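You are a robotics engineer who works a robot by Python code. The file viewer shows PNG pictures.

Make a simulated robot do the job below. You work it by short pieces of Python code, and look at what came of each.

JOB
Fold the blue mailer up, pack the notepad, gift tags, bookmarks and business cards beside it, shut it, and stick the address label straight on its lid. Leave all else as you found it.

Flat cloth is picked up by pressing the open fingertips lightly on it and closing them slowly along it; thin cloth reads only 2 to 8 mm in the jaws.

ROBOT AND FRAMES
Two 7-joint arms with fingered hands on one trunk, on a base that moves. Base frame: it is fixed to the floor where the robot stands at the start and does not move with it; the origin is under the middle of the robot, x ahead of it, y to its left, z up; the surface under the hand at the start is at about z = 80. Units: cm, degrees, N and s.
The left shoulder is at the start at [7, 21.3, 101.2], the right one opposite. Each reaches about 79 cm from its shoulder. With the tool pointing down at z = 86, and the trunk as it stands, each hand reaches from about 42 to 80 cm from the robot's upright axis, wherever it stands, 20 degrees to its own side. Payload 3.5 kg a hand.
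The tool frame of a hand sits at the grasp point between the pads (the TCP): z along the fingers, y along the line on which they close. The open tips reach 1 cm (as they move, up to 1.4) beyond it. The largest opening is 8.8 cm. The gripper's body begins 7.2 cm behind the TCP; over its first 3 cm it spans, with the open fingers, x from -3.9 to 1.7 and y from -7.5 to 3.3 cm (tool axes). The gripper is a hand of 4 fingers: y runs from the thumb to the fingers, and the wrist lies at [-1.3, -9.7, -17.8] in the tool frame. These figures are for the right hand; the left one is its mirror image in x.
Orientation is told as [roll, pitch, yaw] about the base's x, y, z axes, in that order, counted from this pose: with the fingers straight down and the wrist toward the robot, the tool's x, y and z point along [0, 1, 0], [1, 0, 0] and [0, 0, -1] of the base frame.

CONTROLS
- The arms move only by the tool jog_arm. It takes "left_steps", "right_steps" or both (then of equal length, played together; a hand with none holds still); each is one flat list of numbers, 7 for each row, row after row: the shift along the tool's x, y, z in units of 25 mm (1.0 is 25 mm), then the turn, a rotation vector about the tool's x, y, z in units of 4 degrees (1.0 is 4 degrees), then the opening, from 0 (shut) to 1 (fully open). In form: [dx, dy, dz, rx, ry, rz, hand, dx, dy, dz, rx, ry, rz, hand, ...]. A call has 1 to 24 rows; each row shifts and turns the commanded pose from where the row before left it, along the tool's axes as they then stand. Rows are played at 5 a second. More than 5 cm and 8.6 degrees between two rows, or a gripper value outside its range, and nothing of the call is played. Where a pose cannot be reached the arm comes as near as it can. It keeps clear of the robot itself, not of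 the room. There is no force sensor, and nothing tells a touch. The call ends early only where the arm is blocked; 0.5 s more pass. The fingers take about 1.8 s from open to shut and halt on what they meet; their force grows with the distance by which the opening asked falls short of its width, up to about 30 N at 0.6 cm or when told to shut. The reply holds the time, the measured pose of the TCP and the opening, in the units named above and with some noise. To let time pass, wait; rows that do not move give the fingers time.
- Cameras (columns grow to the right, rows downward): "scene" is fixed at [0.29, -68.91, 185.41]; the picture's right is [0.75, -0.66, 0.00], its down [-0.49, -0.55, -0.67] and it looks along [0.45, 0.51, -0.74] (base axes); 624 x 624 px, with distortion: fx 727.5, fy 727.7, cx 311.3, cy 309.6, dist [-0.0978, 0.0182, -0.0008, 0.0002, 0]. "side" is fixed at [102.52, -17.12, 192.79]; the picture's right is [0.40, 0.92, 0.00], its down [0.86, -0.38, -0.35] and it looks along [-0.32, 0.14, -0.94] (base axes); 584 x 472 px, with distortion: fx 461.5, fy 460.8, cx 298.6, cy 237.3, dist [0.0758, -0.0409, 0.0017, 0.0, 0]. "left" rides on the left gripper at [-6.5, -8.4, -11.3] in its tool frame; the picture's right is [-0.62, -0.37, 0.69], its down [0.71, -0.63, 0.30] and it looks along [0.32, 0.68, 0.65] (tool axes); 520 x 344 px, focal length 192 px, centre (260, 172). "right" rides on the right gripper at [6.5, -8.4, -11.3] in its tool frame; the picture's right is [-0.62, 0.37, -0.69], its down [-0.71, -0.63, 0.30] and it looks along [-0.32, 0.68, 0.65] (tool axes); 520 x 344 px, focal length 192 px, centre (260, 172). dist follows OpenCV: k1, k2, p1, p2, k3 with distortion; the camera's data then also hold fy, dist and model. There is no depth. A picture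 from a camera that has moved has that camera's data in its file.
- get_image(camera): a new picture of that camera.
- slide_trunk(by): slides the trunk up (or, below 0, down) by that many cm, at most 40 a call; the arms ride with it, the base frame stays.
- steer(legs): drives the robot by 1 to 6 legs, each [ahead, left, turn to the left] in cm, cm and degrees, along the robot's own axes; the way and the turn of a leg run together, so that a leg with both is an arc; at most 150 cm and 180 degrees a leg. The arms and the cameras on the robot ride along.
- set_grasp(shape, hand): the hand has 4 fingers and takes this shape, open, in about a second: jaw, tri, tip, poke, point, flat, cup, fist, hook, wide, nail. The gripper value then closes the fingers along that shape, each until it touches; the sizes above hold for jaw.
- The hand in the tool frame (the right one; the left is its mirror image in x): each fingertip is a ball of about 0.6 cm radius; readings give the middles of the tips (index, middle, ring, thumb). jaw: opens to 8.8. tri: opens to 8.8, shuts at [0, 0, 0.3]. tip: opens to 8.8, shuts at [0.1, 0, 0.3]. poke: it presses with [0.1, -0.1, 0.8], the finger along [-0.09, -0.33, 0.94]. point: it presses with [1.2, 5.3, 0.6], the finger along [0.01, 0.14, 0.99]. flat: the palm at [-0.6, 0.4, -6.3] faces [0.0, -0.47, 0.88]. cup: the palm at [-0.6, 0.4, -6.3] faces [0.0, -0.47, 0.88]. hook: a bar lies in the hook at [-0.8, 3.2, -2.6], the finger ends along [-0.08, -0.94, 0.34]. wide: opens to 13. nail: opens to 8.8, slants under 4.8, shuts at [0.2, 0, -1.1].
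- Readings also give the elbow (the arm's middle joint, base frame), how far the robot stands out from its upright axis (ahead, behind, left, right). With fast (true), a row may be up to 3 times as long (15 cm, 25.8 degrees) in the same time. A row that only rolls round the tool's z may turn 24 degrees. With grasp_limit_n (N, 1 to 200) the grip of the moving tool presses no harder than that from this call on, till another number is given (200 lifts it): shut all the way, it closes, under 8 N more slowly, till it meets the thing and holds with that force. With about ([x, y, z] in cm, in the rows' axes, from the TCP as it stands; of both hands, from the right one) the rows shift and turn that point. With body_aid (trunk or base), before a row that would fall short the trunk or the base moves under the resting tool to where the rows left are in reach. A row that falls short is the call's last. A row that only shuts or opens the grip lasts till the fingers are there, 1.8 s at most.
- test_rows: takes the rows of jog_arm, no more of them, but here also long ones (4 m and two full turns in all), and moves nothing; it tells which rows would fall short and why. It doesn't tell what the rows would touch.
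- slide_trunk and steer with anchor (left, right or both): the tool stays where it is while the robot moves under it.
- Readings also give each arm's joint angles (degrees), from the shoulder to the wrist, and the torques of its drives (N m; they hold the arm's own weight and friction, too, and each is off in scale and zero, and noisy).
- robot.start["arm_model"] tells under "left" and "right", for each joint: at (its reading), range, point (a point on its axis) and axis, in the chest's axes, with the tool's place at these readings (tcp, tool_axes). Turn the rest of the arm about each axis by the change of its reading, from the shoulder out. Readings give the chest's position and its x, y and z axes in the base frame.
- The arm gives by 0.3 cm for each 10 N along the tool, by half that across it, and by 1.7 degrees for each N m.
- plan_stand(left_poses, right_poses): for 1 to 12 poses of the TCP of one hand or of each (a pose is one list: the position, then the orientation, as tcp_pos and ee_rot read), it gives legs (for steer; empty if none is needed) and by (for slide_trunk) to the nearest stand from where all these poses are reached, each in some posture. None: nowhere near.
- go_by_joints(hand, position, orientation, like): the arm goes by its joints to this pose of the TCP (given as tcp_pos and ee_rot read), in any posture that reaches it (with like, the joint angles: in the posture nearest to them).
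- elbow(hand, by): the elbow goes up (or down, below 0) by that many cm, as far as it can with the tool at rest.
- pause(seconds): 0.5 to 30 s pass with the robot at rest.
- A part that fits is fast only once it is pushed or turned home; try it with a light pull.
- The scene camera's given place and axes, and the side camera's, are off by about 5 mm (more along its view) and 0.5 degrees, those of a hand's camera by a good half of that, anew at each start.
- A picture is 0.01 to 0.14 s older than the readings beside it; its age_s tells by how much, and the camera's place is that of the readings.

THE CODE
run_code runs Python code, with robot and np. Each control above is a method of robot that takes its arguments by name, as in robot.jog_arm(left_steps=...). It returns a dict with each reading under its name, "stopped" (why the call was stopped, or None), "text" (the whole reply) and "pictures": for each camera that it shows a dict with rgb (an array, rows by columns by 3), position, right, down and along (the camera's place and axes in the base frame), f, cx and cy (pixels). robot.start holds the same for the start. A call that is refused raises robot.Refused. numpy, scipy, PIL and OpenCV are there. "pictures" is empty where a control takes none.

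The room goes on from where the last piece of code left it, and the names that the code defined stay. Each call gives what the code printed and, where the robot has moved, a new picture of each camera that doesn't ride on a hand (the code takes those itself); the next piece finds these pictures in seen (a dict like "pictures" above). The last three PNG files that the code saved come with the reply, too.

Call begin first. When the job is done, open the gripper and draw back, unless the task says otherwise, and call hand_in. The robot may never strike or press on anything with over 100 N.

Request:
begin()

```text
The code runs in /workdir/runs/start0.
time_s: 0.0
left_tcp_pos: [52.23, 20.54, 105.93]
left_ee_rot: [0.0, 0.1, 0.1]
left_grip_width: 8.75
left_shape: jaw
left_fingertips: [[-0.53, 4.96, 0.23], [0.9, 4.95, 0.3], [2.27, 5.02, -0.02], [0.04, -5.01, 0.08]]
left_joint angles: [168.6, 18.3, 23.6, 99.2, 35.2, -31.7, -17.1]
left_joint torques: [8.7, -0.76, 3.53, -7.42, -0.39, 0.26, 0.03]
left_elbow: [15.28, 29.64, 128.55]
right_tcp_pos: [53.25, -17.6, 105.14]
right_ee_rot: [0.1, 0.1, 0.1]
right_grip_width: 8.75
right_shape: jaw
right_fingertips: [[0.51, 4.94, 0.18], [-0.89, 5.05, 0.31], [-2.33, 4.98, -0.01], [-0.08, -4.9, 0.11]]
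right_joint angles: [169.9, 4.4, 10.8, 99.3, 13.1, -33.7, -3.1]
right_joint torques: [8.85, -0.23, 0.9, -5.79, -0.21, 0.37, 0.06]
right_elbow: [14.87, -22.99, 129.81]
trunk travel left (down, up): [-57.5, 26.5]
robot x, y, heading: [0.01, -0.29, -0.0]
stands out: [59.7, 26.5, 36.4, 28.3]
chest position: [0.38, 0.02, 101.14]
chest axes: [[1.0, 0.0, -0.0025], [0.0, 1.0, -0.0003], [0.0025, 0.0003, 1.0]]
at 0 s; pictures: scene, side
```

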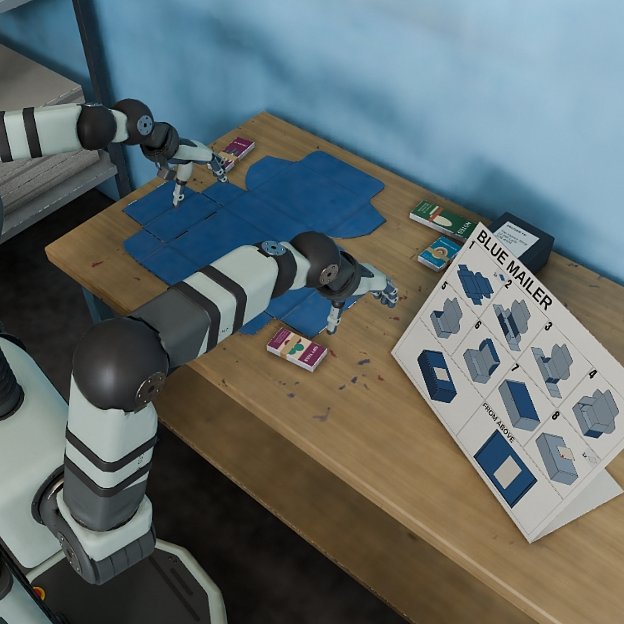

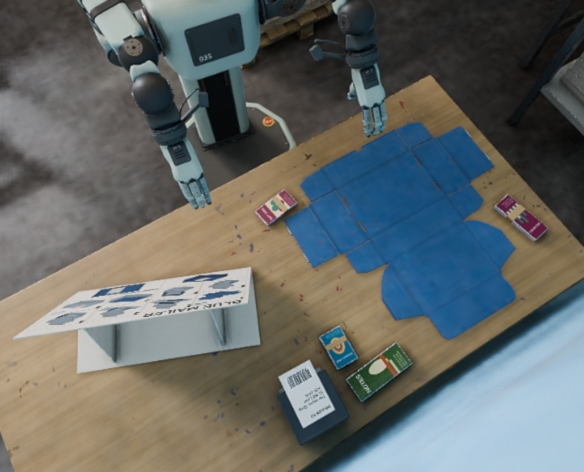

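```python
from PIL import Image
import cv2, json
print(robot.start.keys())
print({k:v for k,v in robot.start.items() if k not in ('pictures','text')})
P=robot.start['pictures']
for k,v in P.items(): print(k,{a:b for a,b in v.items() if a!='rgb'})
def crop(img,x0,y0,x1,y1,s,name):
    a=cv2.resize(np.ascontiguousarray(img[y0:y1,x0:x1]),None,fx=s,fy=s,interpolation=cv2.INTER_CUBIC)
    Image.fromarray(a).save(name)
crop(P['scene']['rgb'],380,200,624,560,4,'a.png')
crop(P['side']['rgb'],240,90,584,460,3,'b.png')
l=robot.get_image(camera='left'); r=robot.get_image(camera='right')
print(l.keys())
Image.fromarray(np.vstack([l['pictures']['left']['rgb'],r['pictures']['right']['rgb']])).resize((1040,1376)).save('c.png')
```

```text
dict_keys(['stopped', 'text', 'time_s', 'left_tcp_pos', 'left_ee_rot', 'left_grip_width', 'left_shape', 'left_fingertips', 'left_joint angles', 'left_joint torques', 'left_elbow', 'right_tcp_pos', 'right_ee_rot', 'right_grip_width', 'right_shape', 'right_fingertips', 'right_joint angles', 'right_joint torques', 'right_elbow', 'trunk travel left (down, up)', 'robot x, y, heading', 'stands out', 'chest position', 'chest axes', 'pictures', 'arm_model'])
{'stopped': None, 'time_s': 0.0, 'left_tcp_pos': [52.23, 20.54, 105.93], 'left_ee_rot': [0.0, 0.1, 0.1], 'left_grip_width': 8.75, 'left_shape': 'jaw', 'left_fingertips': [[-0.53, 4.96, 0.23], [0.9, 4.95, 0.3], [2.27, 5.02, -0.02], [0.04, -5.01, 0.08]], 'left_joint angles': [168.6, 18.3, 23.6, 99.2, 35.2, -31.7, -17.1], 'left_joint torques': [8.7, -0.76, 3.53, -7.42, -0.39, 0.26, 0.03], 'left_elbow': [15.28, 29.64, 128.55], 'right_tcp_pos': [53.25, -17.6, 105.14], 'right_ee_rot': [0.1, 0.1, 0.1], 'right_grip_width': 8.75, 'right_shape': 'jaw', 'right_fingertips': [[0.51, 4.94, 0.18], [-0.89, 5.05, 0.31],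 [-2.33, 4.98, -0.01], [-0.08, -4.9, 0.11]], 'right_joint angles': [169.9, 4.4, 10.8, 99.3, 13.1, -33.7, -3.1], 'right_joint torques': [8.85, -0.23, 0.9, -5.79, -0.21, 0.37, 0.06], 'right_elbow': [14.87, -22.99, 129.81], 'trunk travel left (down, up)': [-57.5, 26.5], 'robot x, y, heading': [0.01, -0.29, -0.0], 'stands out': [59.7, 26.5, 36.4, 28.3], 'chest position': [0.38, 0.02, 101.14], 'chest axes': [[1.0, 0.0, -0.0025], [0.0, 1.0, -0.0003], [0.0025, 0.0003, 1.0]], 'arm_model': {'left': {'at': [168.64, 18.34, 23.61, 99.18, 35.25, -31.7, -17.09], 'range': [[-66.0, 170.0], [-23.0, 147.0], [-147.0, 147.0], [2.0, 144.0], [-84.0, 84.0], [-115.0, 115.0], [-172.0, 172.0]], 'point': [[6.74, 14.51, 0.04], [6.74, 21.26, 0.04], [8.38, 24.05, 8.28], [14.86, 29.44, 27.36], [35.36, 20.74, 25.5], [41.97, 21.85, 22.8], [45.3, 21.85, 18.42]], 'axis': [[0.0, -1.0, -0.0003], [-0.9809, -0.0001, 0.1945], [-0.1847, -0.3144, -0.9312], [0.3368, 0.8698, -0.3605], [0.3296, 0.2498, 0.9105], [0.234, -0.9559, 0.1775], [-0.6051, -0.0003, 0.7962]], 'slides': [False, False, False, False, False, False, False], 'tcp': [51.74, 20.6, 5.06], 'tool_axes': [[0.0, 1.0, 0.0003], [1.0, 0.0, 0.0041], [0.0041, 0.0003, -1.0]]}, 'right': {'at': [169.91, 4.37, 10.78, 99.27, 13.07, -33.66, -3.11], 'range': [[-66.0, 170.0], [-23.0, 147.0], [-147.0, 147.0], [2.0, 144.0], [-84.0, 84.0], [-115.0, 115.0], [-172.0, 172.0]], 'point': [[6.74, -14.57, 0.03], [6.74, -21.32, 0.03], [8.27, -21.99, 8.72], [14.63, -23.03, 28.56], [36.17, -18.81, 24.38], [43.0, -19.03, 22.01], [46.33, -19.03, 17.63]], 'axis': [[0.0, -1.0, -0.0003], [0.985, 0.0, -0.1727], [0.1722, -0.0764, 0.9821], [-0.1713, 0.9795, 0.1062], [-0.3262, 0.0454, -0.9442], [-0.0433, -0.9985, -0.033], [0.6051, 0.0001, -0.7961]], 'slides': [False, False, False, False, False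, False, False], 'tcp': [52.77, -17.76, 4.27], 'tool_axes': [[0.0001, 1.0, 0.0002], [1.0, -0.0001, 0.0042], [0.0042, 0.0002, -1.0]]}}}
scene {'position': array([  0.29, -68.91, 185.41]), 'right': array([ 0.7498, -0.6616,  0.    ]), 'down': array([-0.4885, -0.5537, -0.6744]), 'along': array([ 0.4462,  0.5057, -0.7384]), 'f': 727.5, 'cx': 311.3, 'cy': 309.6, 'fy': 727.7, 'dist': array([-0.0978,  0.0182, -0.0008,  0.0002,  0.    ]), 'model': 'radial', 'age_s': 0.087}
right {'position': array([ 44.88, -11.25, 116.45]), 'right': array([ 0.3696, -0.6178,  0.6941]), 'down': array([-0.63  , -0.7156, -0.3016]), 'along': array([ 0.683 , -0.3258, -0.6537]), 'f': 191.6, 'cx': 260.0, 'cy': 172.0, 'age_s': 0.1}
left {'position': array([ 44.04,  14.22, 117.33]), 'right': array([-0.3692, -0.6205, -0.6919]), 'down': array([-0.6293,  0.7147, -0.3053]), 'along': array([ 0.684 ,  0.3226, -0.6543]), 'f': 191.6, 'cx': 260.0, 'cy': 172.0, 'age_s': 0.11}
side {'position': array([102.52, -17.12, 192.79]), 'right': array([0.4017, 0.9158, 0.    ]), 'down': array([ 0.8577, -0.3762, -0.3504]), 'along': array([-0.3209,  0.1408, -0.9366]), 'f': 461.5, 'cx': 298.6, 'cy': 237.3, 'fy': 460.8, 'dist': array([ 0.0758, -0.0409,  0.0017,  0.    ,  0.    ]), 'model': 'radial', 'age_s': 0.1}
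dict_keys(['stopped', 'text', 'taken', 'pictures'])
at 0 s; pictures: a.png, b.png, c.png
```

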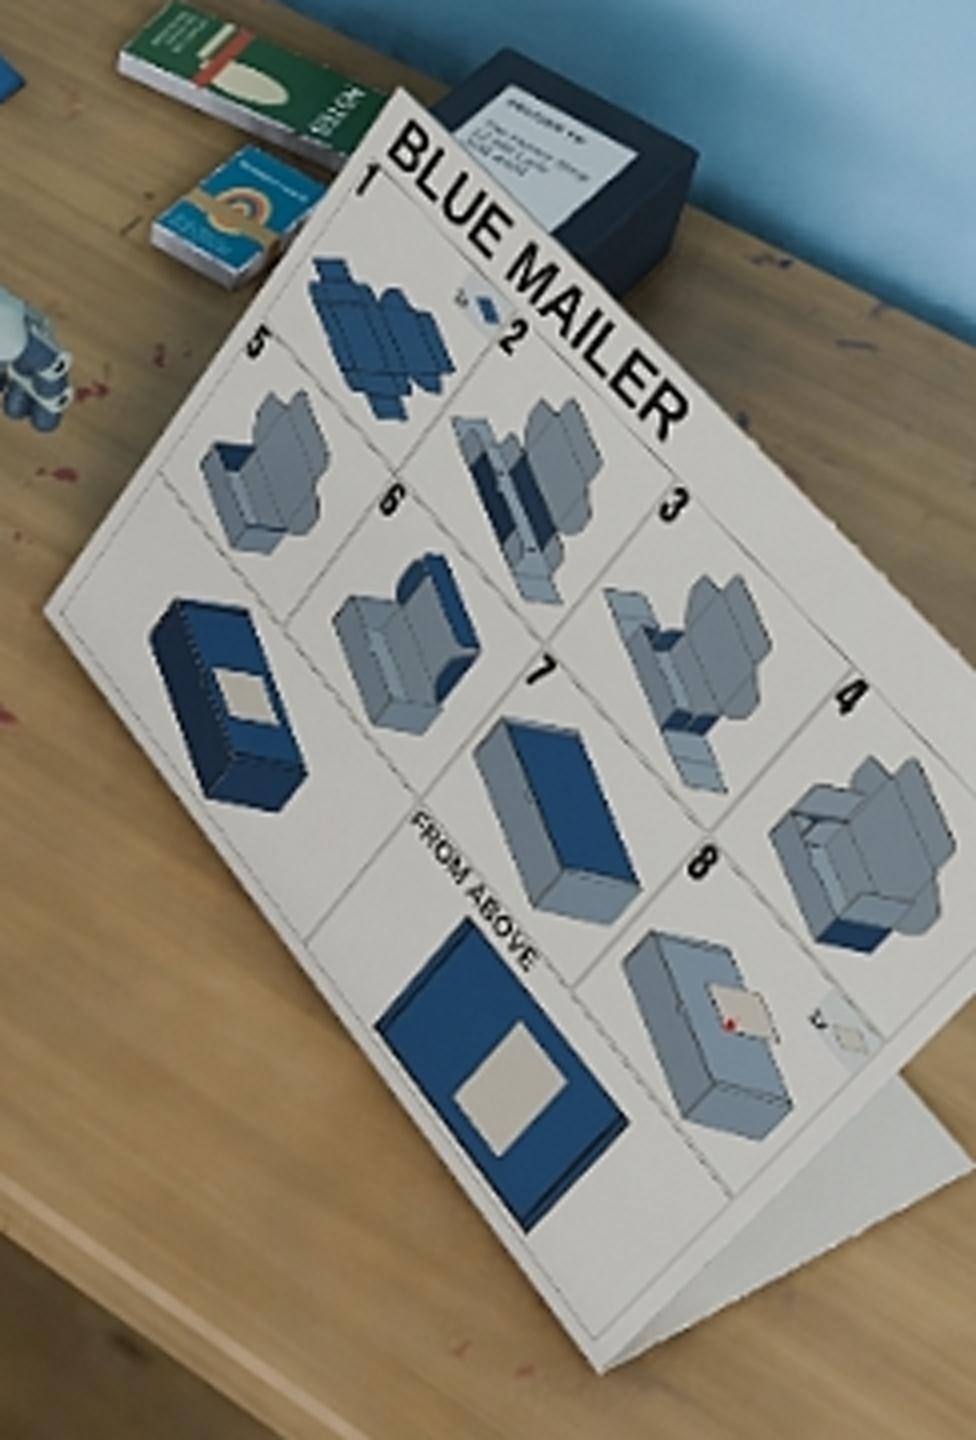

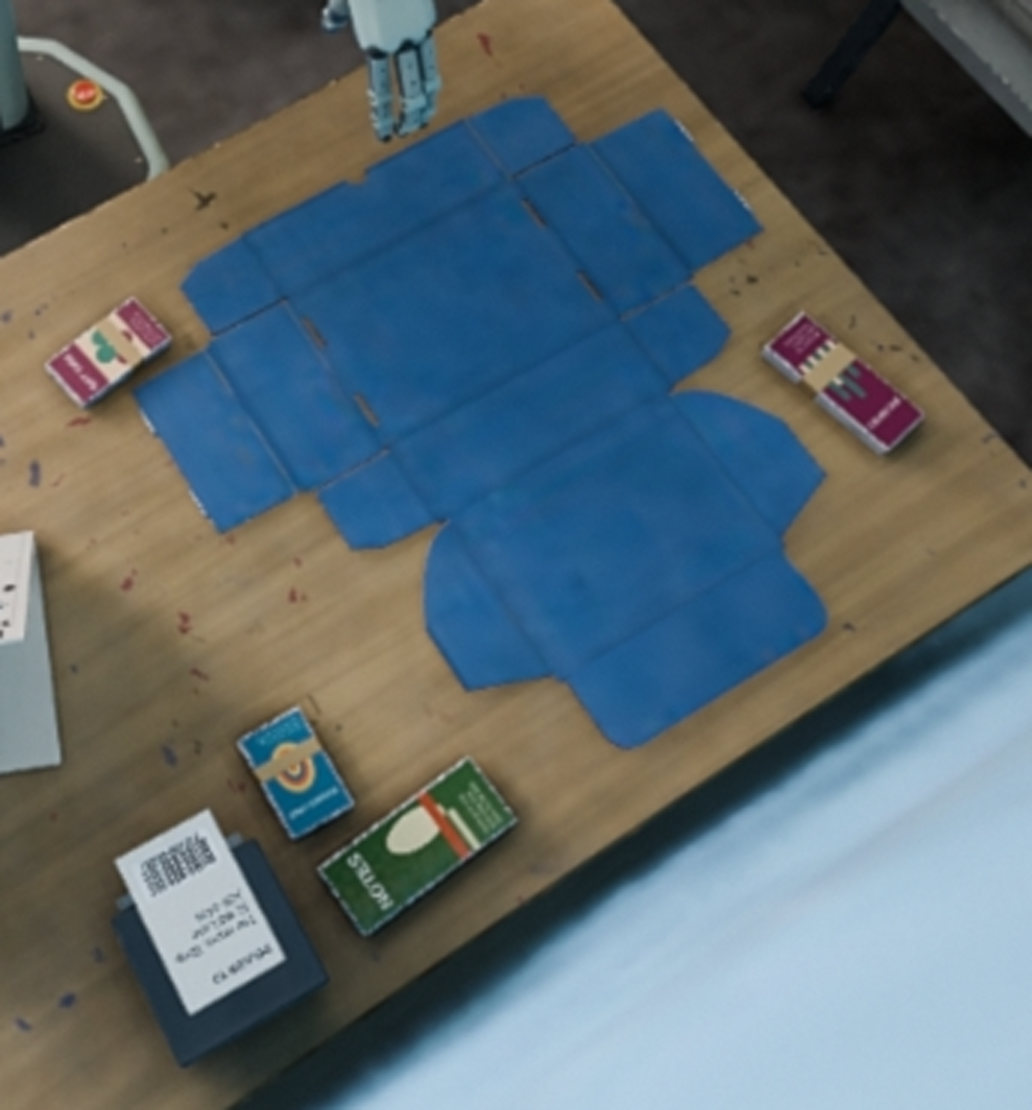

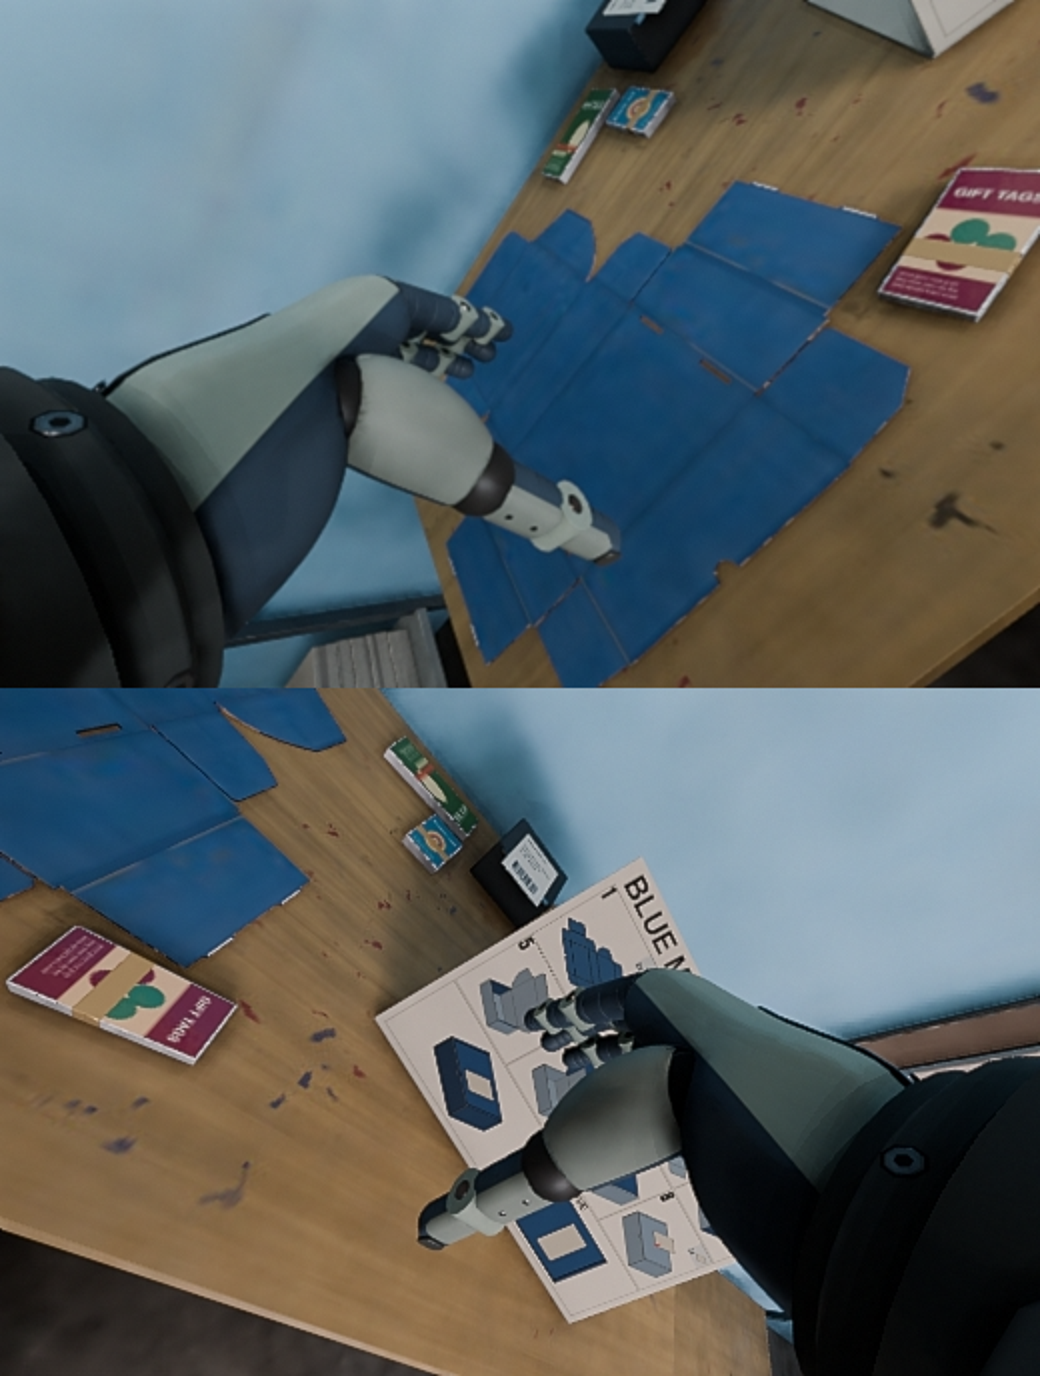

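```python
src = r'''
import numpy as np, cv2
from PIL import Image
from scipy.spatial.transform import Rotation as Rot
def camR(c): return np.array([c['right'],c['down'],c['along']],float)
def camK(c): return np.array([[c['f'],0,c['cx']],[0,c.get('fy',c['f']),c['cy']],[0,0,1.]])
def proj(c,P):
    P=np.asarray(P,float); sh=P.shape[:-1]
    q=(P.reshape(-1,3)-np.array(c['position']))@camR(c).T
    z=np.where(q[:,2]>1e-3,q[:,2],np.nan)
    x=q[:,0]/z;y=q[:,1]/z
    d=c.get('dist')
    if d is not None:
        k1,k2,p1,p2,k3=d; r2=x*x+y*y; m=1+k1*r2+k2*r2*r2+k3*r2**3
        x,y=x*m+2*p1*x*y+p2*(r2+2*x*x), y*m+p1*(r2+2*y*y)+2*p2*x*y
    return np.stack([c['f']*x+c['cx'],c.get('fy',c['f'])*y+c['cy']],-1).reshape(sh+(2,))
def ray(c,u,v):
    d=c.get('dist'); d=np.zeros(5) if d is None else np.array(d,float)
    p=cv2.undistortPoints(np.array([[[u,v]]],float),camK(c),d)[0,0]
    r=camR(c).T@np.array([p[0],p[1],1.]); return r/np.linalg.norm(r)
def hit(c,u,v,z):
    r=ray(c,u,v); o=np.array(c['position']); return o+r*(z-o[2])/r[2]
def tri(obs):
    A=np.zeros((3,3));b=np.zeros(3);L=[]
    for c,u,v in obs:
        r=ray(c,u,v);o=np.array(c['position']);M=np.eye(3)-np.outer(r,r);A+=M;b+=M@o;L.append((M,o))
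    p=np.linalg.solve(A,b); return p,[round(float(np.linalg.norm(M@(p-o))),2) for M,o in L]
def ortho(c,x0,x1,y0,y1,z,s=15,grid=5,name=None):
    # up = +x, left = +y
    xs=np.arange(x1,x0,-1/s);ys=np.arange(y1,y0,-1/s)
    X,Y=np.meshgrid(xs,ys,indexing='ij')
    uv=np.nan_to_num(proj(c,np.stack([X,Y,np.full_like(X,z)],-1)),nan=-10).astype(np.float32)
    im=cv2.remap(np.ascontiguousarray(c['rgb']),uv[...,0],uv[...,1],cv2.INTER_CUBIC)
    if grid:
        ov=im.copy()
        for x in np.arange(np.ceil(x0/grid)*grid,x1,grid):
            r=int(round((x1-x)*s)); cv2.line(ov,(0,r),(im.shape[1],r),(255,255,0),1)
        for y in np.arange(np.ceil(y0/grid)*grid,y1,grid):
            r=int(round((y1-y)*s)); cv2.line(ov,(r,0),(r,im.shape[0]),(255,255,0),1)
        im=cv2.addWeighted(im,.75,ov,.25,0)
        for x in np.arange(np.ceil(x0/grid)*grid,x1,grid):
            cv2.putText(im,'%g'%x,(2,int((x1-x)*s)-2),0,.45,(255,255,255),1)
        for y in np.arange(np.ceil(y0/grid)*grid,y1,grid):
            cv2.putText(im,'%g'%y,(int((y1-y)*s)+2,12),0,.45,(255,255,255),1)
    if name: Image.fromarray(im).save(name)
    return im
def crop(img,x0,y0,x1,y1,s,name=None,g=1.0):
    a=cv2.resize(np.ascontiguousarray(img[y0:y1,x0:x1]),None,fx=s,fy=s,interpolation=cv2.INTER_CUBIC)
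    if g!=1: a=(255*(a/255.)**g).astype(np.uint8)
    if name: Image.fromarray(a).save(name)
    return a
R0=np.array([[0,1,0],[1,0,0],[0,0,-1.]]).T
def rpy2R(r): return Rot.from_euler('xyz',r,degrees=True).as_matrix()@R0
def R2rpy(R): return Rot.from_matrix(R@R0.T).as_euler('xyz',degrees=True)
'''
open('lib1.py','w').write(src); exec(src)
np.set_printoptions(precision=2,suppress=True,linewidth=160)
P0=robot.start['pictures']
ortho(P0['side'],30,105,-40,50,80,14,name='a.png')
ortho(P0['scene'],30,105,-40,50,80,14,name='b.png')
ortho(P0['left'],30,105,-40,50,80,14,name='c.png')
```

```text
at 0 s; pictures: a.png, b.png, c.png
```

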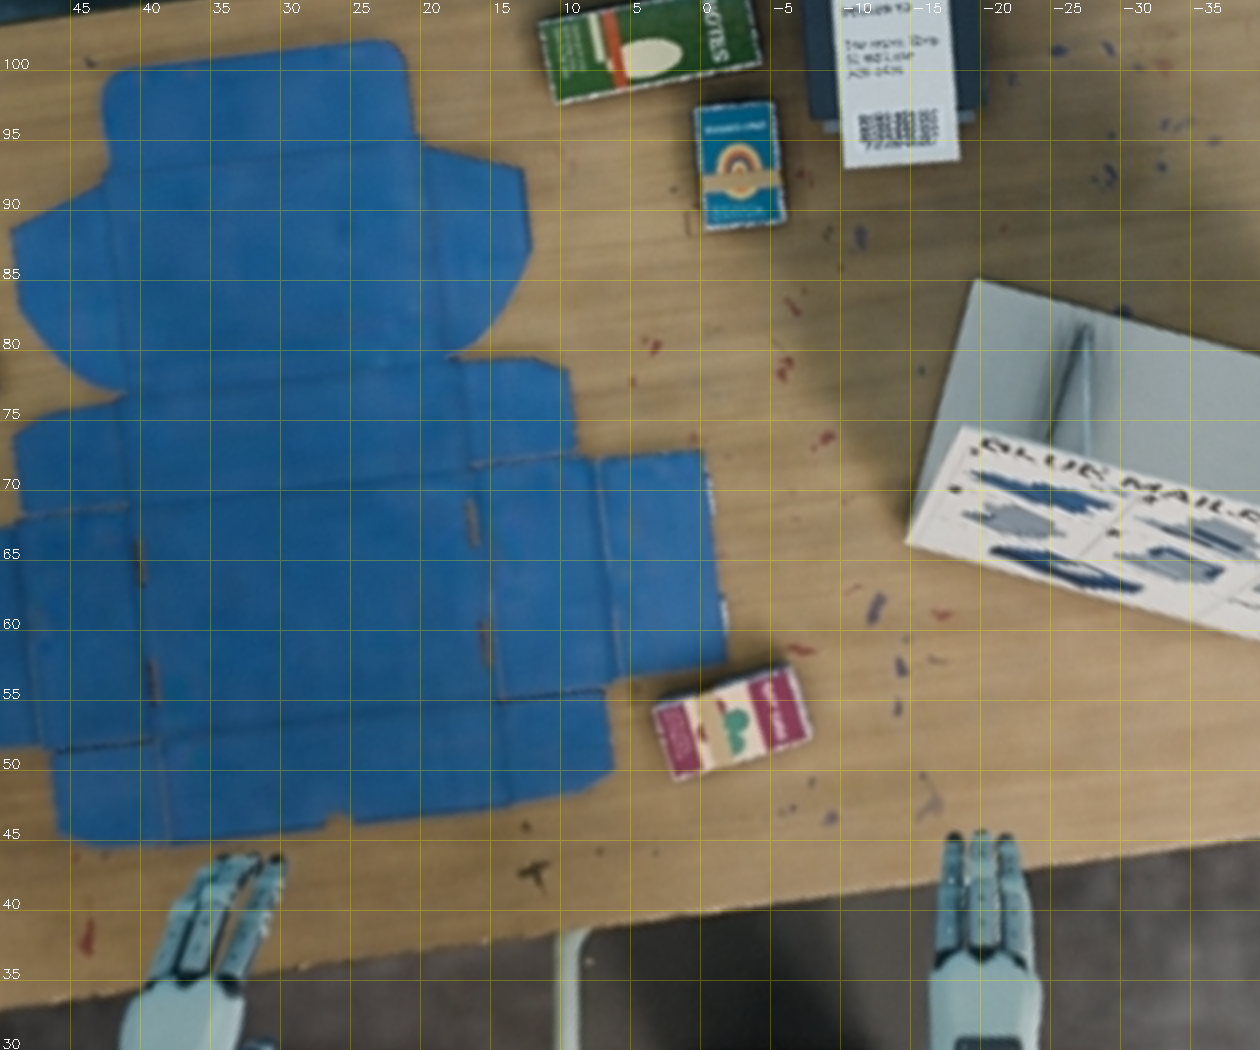

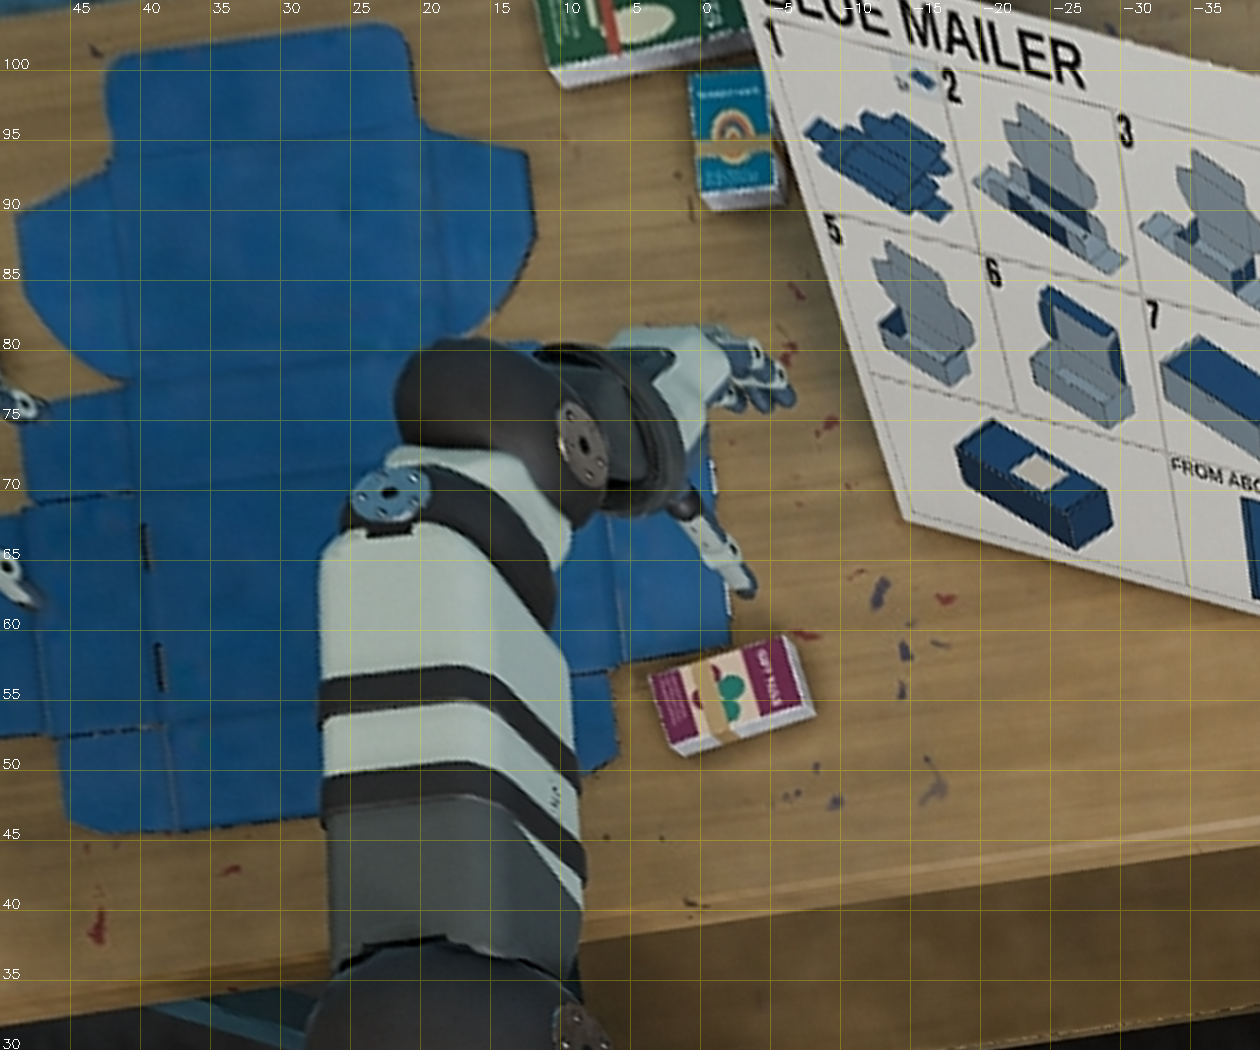

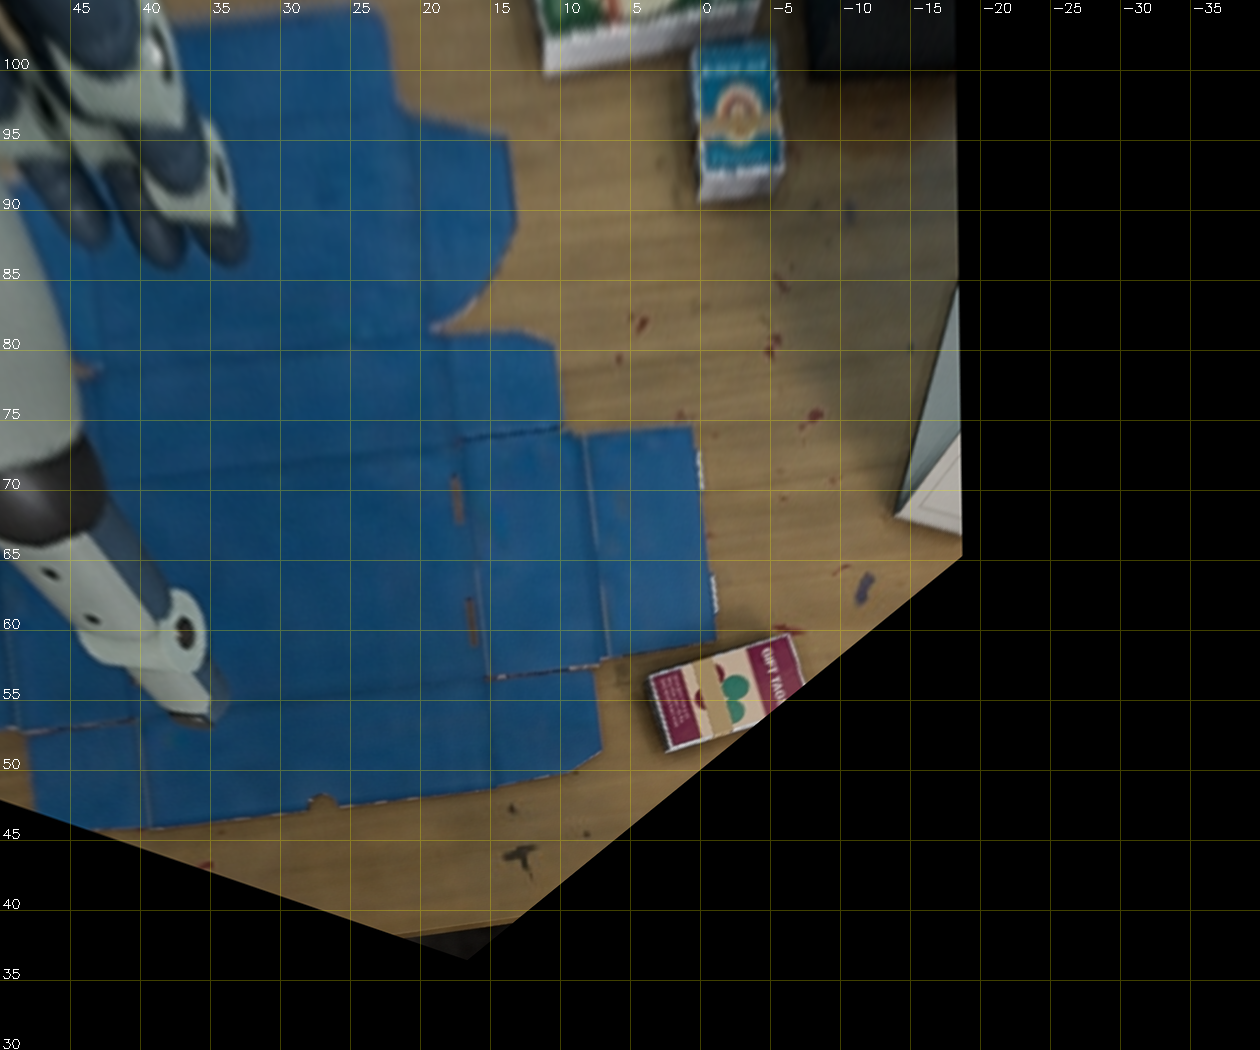

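```python
import time
c=P0['scene']
# card plane from corners
bl=hit(c,391,352,80.8); br=hit(c,530,543,80.8)
tl,e=tri([(c,480,222),(P0['side'],251,267)])
print(bl,br,tl,e)
ex=(br-bl); W=np.linalg.norm(ex); ex/=W
ey=tl-bl; ey-=ex*(ey@ex); H=np.linalg.norm(ey); ey/=H
print(W,H,ex,ey)
def planeview(c,o,ex,ey,W,H,s):
    a=np.arange(0,W,1/s);b=np.arange(H,0,-1/s);B,A=np.meshgrid(b,a,indexing='ij')
    uv=np.nan_to_num(proj(c,o+A[...,None]*ex+B[...,None]*ey),nan=-10).astype(np.float32)
    return cv2.remap(np.ascontiguousarray(c['rgb']),uv[...,0],uv[...,1],cv2.INTER_LANCZOS4)
Image.fromarray(planeview(c,bl,ex,ey,W,H,36)).save('a.png')
card=(bl,ex,ey,W,H)
print(robot.start['text'])
print([m for m in dir(robot) if not m.startswith('_')])
```

```text
[ 67.53 -15.    80.8 ] [ 56.59 -55.63  80.8 ] [ 77.46 -17.95 110.18] [3.04, 3.04]
42.076638886362254 31.151313353405012 [-0.26 -0.97  0.  ] [ 0.32 -0.09  0.94]
time_s: 0.0
left_tcp_pos: [52.23, 20.54, 105.93]
left_ee_rot: [0.0, 0.1, 0.1]
left_grip_width: 8.75
left_shape: jaw
left_fingertips: [[-0.53, 4.96, 0.23], [0.9, 4.95, 0.3], [2.27, 5.02, -0.02], [0.04, -5.01, 0.08]]
left_joint angles: [168.6, 18.3, 23.6, 99.2, 35.2, -31.7, -17.1]
left_joint torques: [8.7, -0.76, 3.53, -7.42, -0.39, 0.26, 0.03]
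left_elbow: [15.28, 29.64, 128.55]
right_tcp_pos: [53.25, -17.6, 105.14]
right_ee_rot: [0.1, 0.1, 0.1]
right_grip_width: 8.75
right_shape: jaw
right_fingertips: [[0.51, 4.94, 0.18], [-0.89, 5.05, 0.31], [-2.33, 4.98, -0.01], [-0.08, -4.9, 0.11]]
right_joint angles: [169.9, 4.4, 10.8, 99.3, 13.1, -33.7, -3.1]
right_joint torques: [8.85, -0.23, 0.9, -5.79, -0.21, 0.37, 0.06]
right_elbow: [14.87, -22.99, 129.81]
trunk travel left (down, up): [-57.5, 26.5]
robot x, y, heading: [0.01, -0.29, -0.0]
stands out: [59.7, 26.5, 36.4, 28.3]
chest position: [0.38, 0.02, 101.14]
chest axes: [[1.0, 0.0, -0.0025], [0.0, 1.0, -0.0003], [0.0025, 0.0003, 1.0]]
['Refused', 'start']
at 0 s; pictures: a.png
```

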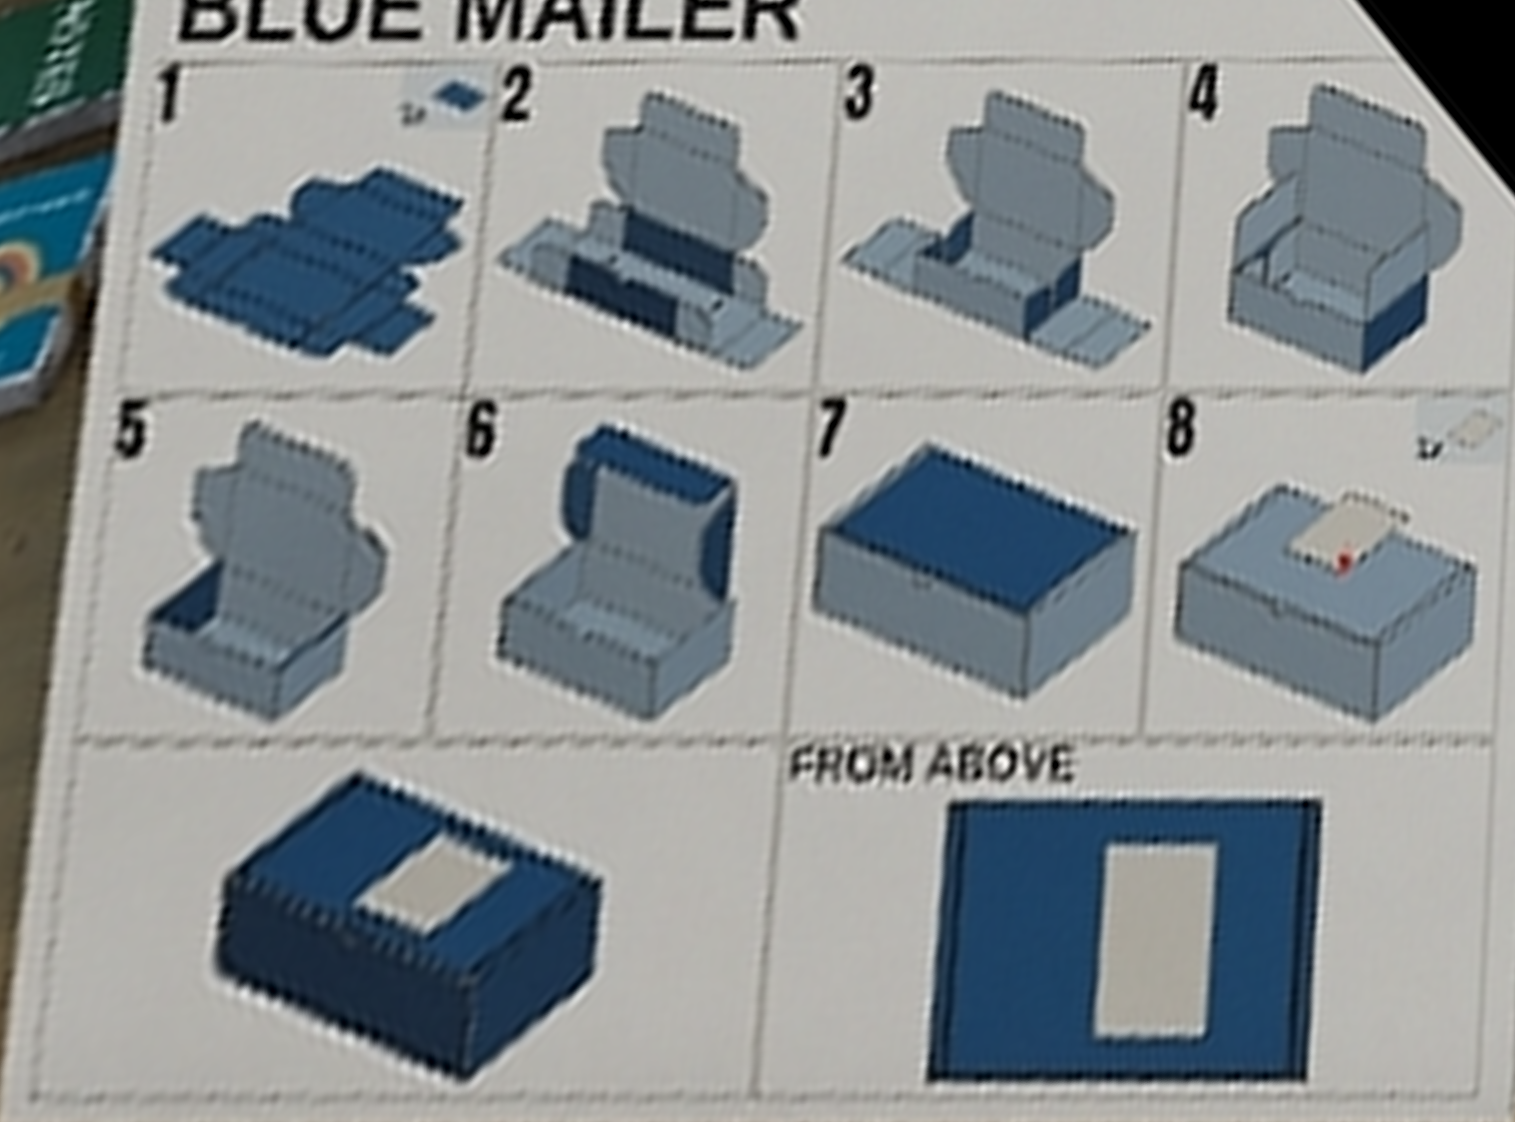

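```python
src = r'''
from scipy.spatial.transform import Slerp
S={'last':None}
CMD={}
GRIP={'left':1.0,'right':1.0}
def upd(r):
    if 'left_tcp_pos' in r: S['last']=r
    return r
def meas(h,r=None):
    r=r or S['last']; return np.array(r[h+'_tcp_pos'],float),rpy2R(r[h+'_ee_rot'])
def sync(h=None):
    for k in ([h] if h else ['left','right']): CMD[k]=meas(k)
def tips(h,r=None):
    r=r or S['last']; p,R=meas(h,r); return p+np.array(r[h+'_fingertips'])@R.T
def rows_from(p,R,poses):
    out=[]
    for (q,Q,g) in poses:
        d=R.T@(q-p)/2.5; w=Rot.from_matrix(R.T@Q).as_rotvec(degrees=True)/4
        out.append([*d,*w,float(np.clip(g,0,1))]); p,R=q,Q
    return out
def dense(p,R,g,wps,v,w,ns=None):
    out=[];cnt=[]
    for i,wp in enumerate(wps):
        q=p if wp[0] is None else np.array(wp[0],float)
        Q=R if wp[1] is None else np.array(wp[1],float)
        if Q.shape==(3,): Q=rpy2R(Q)
        g2=g if len(wp)<3 or wp[2] is None else wp[2]
        rv=Rot.from_matrix(R.T@Q).as_rotvec()
        n=max(1,int(np.ceil(np.linalg.norm(q-p)/v-1e-6)),int(np.ceil(np.degrees(np.linalg.norm(rv))/w-1e-6)))
        cnt.append(n)
        if ns: n=ns[i]
        for k in range(1,n+1):
            t=k/n; out.append((p+(q-p)*t,R@Rot.from_rotvec(rv*t).as_matrix(),g+(g2-g)*t))
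        p,R,g=q,Q,g2
    return out,cnt
def st(h=None):
    r=S['last']
    for k in ([h] if h else ['left','right']):
        p,R=meas(k); e=p-CMD[k][0]; a=np.degrees(np.linalg.norm(Rot.from_matrix(CMD[k][1].T@R).as_rotvec()))
        print(k[0].upper(),p,np.round(r[k+'_ee_rot'],1),'w',r[k+'_grip_width'],'err',e,round(a,1),'q',np.round(r[k+'_joint angles']).astype(int).tolist())
def go(left=None,right=None,v=3.0,w=7.0,quiet=False,**kw):
    W={h:x for h,x in (('left',left),('right',right)) if x is not None}
    D={h:dense(*CMD[h],GRIP[h],x,v,w) for h,x in W.items()}
    if len(W)==2 and len(left)==len(right):
        ns=[max(a,b) for a,b in zip(D['left'][1],D['right'][1])]
        D={h:dense(*CMD[h],GRIP[h],x,v,w,ns) for h,x in W.items()}
    D={h:d[0] for h,d in D.items()}
    n=max(len(d) for d in D.values())
    for h in D: D[h]+= [D[h][-1]]*(n-len(D[h]))
    for i in range(0,n,24):
        a={h+'_steps':[float(x) for row in rows_from(*CMD[h],D[h][i:i+24]) for x in row] for h in D}
        r=upd(robot.jog_arm(**a,**kw))
        for h in D:
            e=D[h][i:i+24][-1]; CMD[h]=(e[0],e[1]); GRIP[h]=e[2]
        S['text']=r['text']
        extra=[l for l in r['text'].split('\n') if not any(l.startswith(k) for k in ('time_s','left_','right_','trunk travel','robot x','stands out','chest '))]
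        if r['stopped'] or extra: print('STOPPED' if r['stopped'] else 'NOTE',r['stopped'],extra)
        if r['stopped']:
            st(); 
            for h in D: sync(h)
            raise RuntimeError('stopped')
    if not quiet:
        for h in D: st(h)
    return r
def mv(h,p=None,R=None,g=None,**kw): return go(**{h:[(p,R,g)]},**kw)
def rel(h,d,**kw): return mv(h,CMD[h][0]+np.array(d,float),**kw)
def test(h,wps):
    D,_=dense(*CMD[h],GRIP[h],wps,400,170)
    r=robot.test_rows(**{h+'_steps':[float(x) for row in rows_from(*CMD[h],D) for x in row]}); return r['text']
def pic(c): return robot.get_image(camera=c)['pictures'][c]
def save(name,*ims,s=1,ax=1,g=1.0):
    ims=[(i['rgb'] if isinstance(i,dict) else i) for i in ims]
    m=max(i.shape[1-ax] for i in ims)
    ims=[np.pad(i,((0,m-i.shape[0]),(0,0),(0,0)) if ax==1 else ((0,0),(0,m-i.shape[1]),(0,0))) for i in ims]
    a=np.concatenate(ims,ax)
    if s!=1: a=cv2.resize(a,None,fx=s,fy=s,interpolation=cv2.INTER_CUBIC)
    if g!=1: a=(255*(a/255.)**g).astype(np.uint8)
    Image.fromarray(a).save(name)
'''
open('lib2.py','w').write(src); exec(src)
upd(robot.start); sync()
r=go(left=[(CMD['left'][0]+[0,0,2],[0,0,0])],right=[(CMD['right'][0]+[0,0,2],[0,0,0])])
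print(r['text']); print(r['pictures'].keys())
print(test('right',[([50,-17,107],[0,-30,-30])]))
ortho(P0['side'],25,120,-70,75,80.5,8,10,name='a.png')
```

```text
NOTE None ["left joints allow a turn about the tool's z of: [80.0, -70.0]", "right joints allow a turn about the tool's z of: [60.0, -80.0]"]
L [ 52.12  20.58 107.93] [0.  0.  0.1] w 8.75 err [-0.11  0.04  0.  ] 0.1 q [170, 17, 24, 96, 36, -35, -18]
R [ 53.23 -17.8  107.28] [0.1 0.1 0.1] w 8.75 err [-0.02 -0.2   0.14] 0.2 q [170, 6, 14, 96, 18, -37, -6]
time_s: 0.7
left_tcp_pos: [52.12, 20.58, 107.93]
left_ee_rot: [0.0, 0.0, 0.1]
left_grip_width: 8.75
left_shape: jaw
left_fingertips: [[-0.53, 4.96, 0.23], [0.9, 4.95, 0.3], [2.27, 5.02, -0.02], [0.04, -5.01, 0.08]]
left_joint angles: [169.6, 17.3, 23.6, 96.1, 35.9, -35.3, -18.2]
left_joint torques: [7.87, -1.06, 3.23, -7.72, -0.33, 0.23, 0.03]
left_elbow: [14.66, 28.83, 128.83]
right_tcp_pos: [53.23, -17.8, 107.28]
right_ee_rot: [0.1, 0.1, 0.1]
right_grip_width: 8.75
right_shape: jaw
right_fingertips: [[0.51, 4.94, 0.18], [-0.89, 5.05, 0.31], [-2.33, 4.98, -0.01], [-0.08, -4.9, 0.11]]
right_joint angles: [170.1, 6.4, 14.2, 96.1, 18.5, -37.0, -6.2]
right_joint torques: [8.39, -0.78, 0.97, -5.93, -0.36, 0.35, 0.04]
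right_elbow: [14.69, -24.0, 129.89]
left joints allow a turn about the tool's z of: [80.0, -70.0]
right joints allow a turn about the tool's z of: [60.0, -80.0]
trunk travel left (down, up): [-57.5, 26.5]
robot x, y, heading: [0.01, -0.29, -0.0]
stands out: [59.6, 26.5, 35.8, 29.6]
chest position: [0.33, -0.01, 101.15]
chest axes: [[1.0, 0.0, -0.002], [0.0, 1.0, 0.0], [0.002, 0.0, 1.0]]
dict_keys([])
every row is in reach
right fingertips at the last pose, as now bent (base frame): [[53.9, -18.9, 109.4], [53.4, -20.2, 109.3], [52.5, -21.3, 109.6], [46.2, -15.0, 104.5]]
at 1 s; pictures: scene, side, a.png
```

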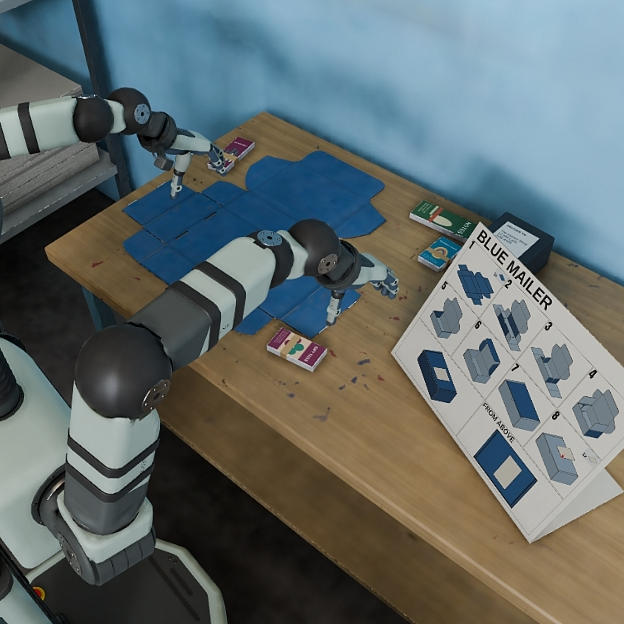

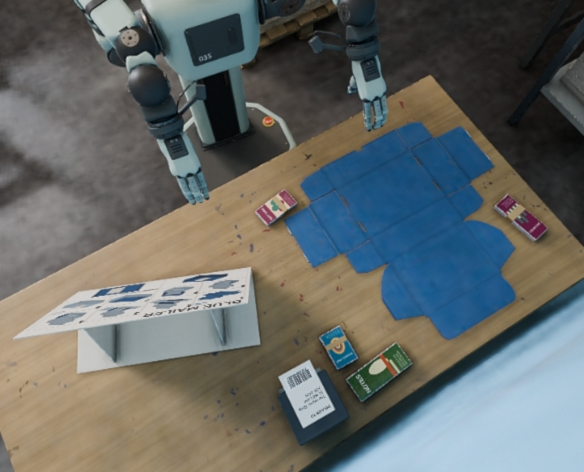

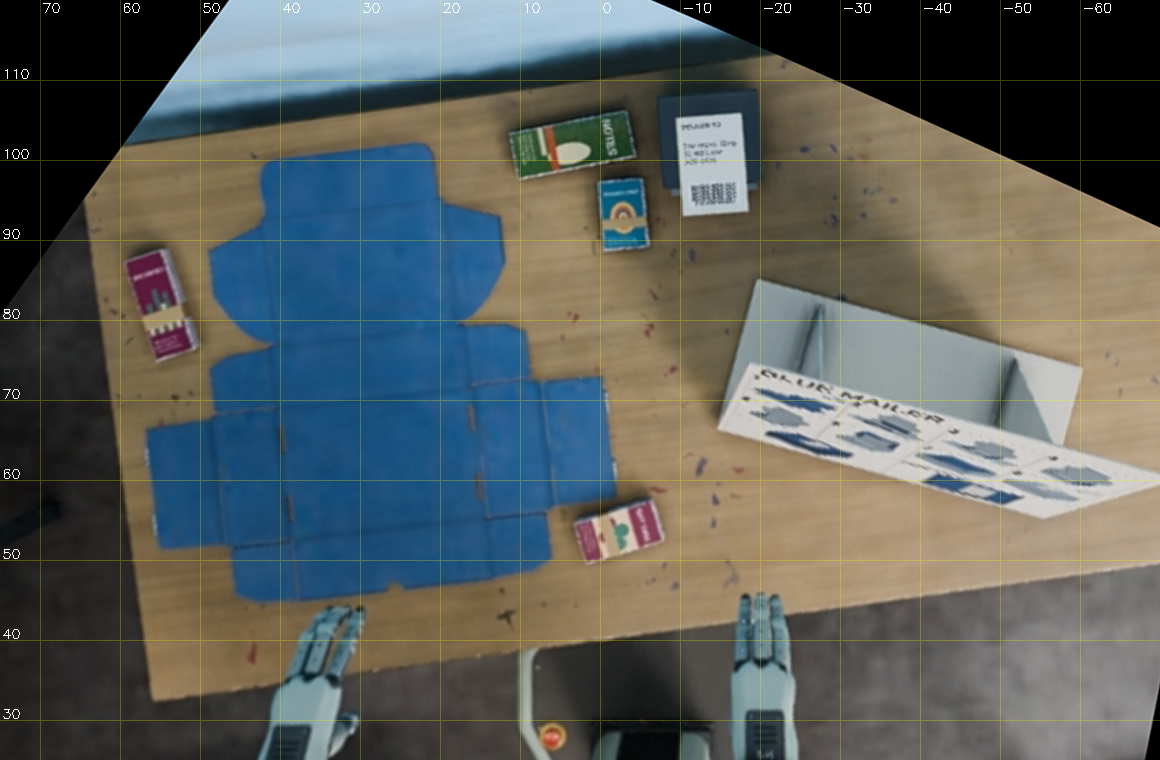

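```python
src=open('lib2.py').read().replace("'stands out','chest '","'stands out','chest ','left joints allow','right joints allow'")
open('lib2.py','w').write(src); keep=(dict(CMD),dict(GRIP),S['last']); exec(src); CMD.update(keep[0]); GRIP.update(keep[1]); S['last']=keep[2]
sd=P0['side']
print('shelf foot',hit(sd,512,123,0),'rail',hit(sd,291,146,15),hit(sd,291,146,25),hit(sd,250,104,25))
print('shelf post',hit(P0['scene'],125,195,0), 'shelf corner', hit(sd,541,92,50))
r=upd(robot.steer(legs=[[2,21.5,0],[0,0,6.5]]))
print(r['text']); sync()
```

```text
shelf foot [ 23.71 130.     0.  ] rail [ 0.62 23.91 15.  ] [ 6.35 21.6  25.  ] [-19.9   13.63  25.  ]
shelf post [ 97.23 155.63   0.  ] shelf corner [ 37.06 108.46  50.  ]
time_s: 3.1
left_tcp_pos: [51.48, 47.63, 108.07]
left_ee_rot: [0.1, 0.0, 6.6]
left_grip_width: 8.75
left_shape: jaw
left_fingertips: [[-0.53, 4.96, 0.23], [0.9, 4.95, 0.3], [2.27, 5.02, -0.02], [0.04, -5.01, 0.08]]
left_joint angles: [169.6, 17.2, 23.6, 96.0, 35.9, -35.4, -18.1]
left_joint torques: [7.82, -0.55, 2.94, -7.59, -0.27, 0.24, -0.01]
left_elbow: [13.29, 51.77, 128.74]
right_tcp_pos: [56.95, 9.56, 107.19]
right_ee_rot: [0.0, 0.1, 6.6]
right_grip_width: 8.75
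right_shape: jaw
right_fingertips: [[0.51, 4.94, 0.18], [-0.89, 5.05, 0.31], [-2.33, 4.98, -0.01], [-0.08, -4.9, 0.11]]
right_joint angles: [170.1, 6.4, 14.2, 96.0, 18.5, -37.1, -6.1]
right_joint torques: [8.94, -0.17, 1.31, -5.62, -0.34, 0.39, 0.08]
right_elbow: [19.49, -0.63, 129.56]
trunk travel left (down, up): [-57.5, 26.5]
robot x, y, heading: [2.12, 21.58, 6.5]
stands out: [59.7, 26.5, 35.7, 29.7]
chest position: [2.11, 21.28, 101.22]
chest axes: [[0.9936, 0.1133, -0.0025], [-0.1133, 0.9936, 0.001], [0.0026, -0.0007, 1.0]]
at 3 s; pictures: scene, side
```

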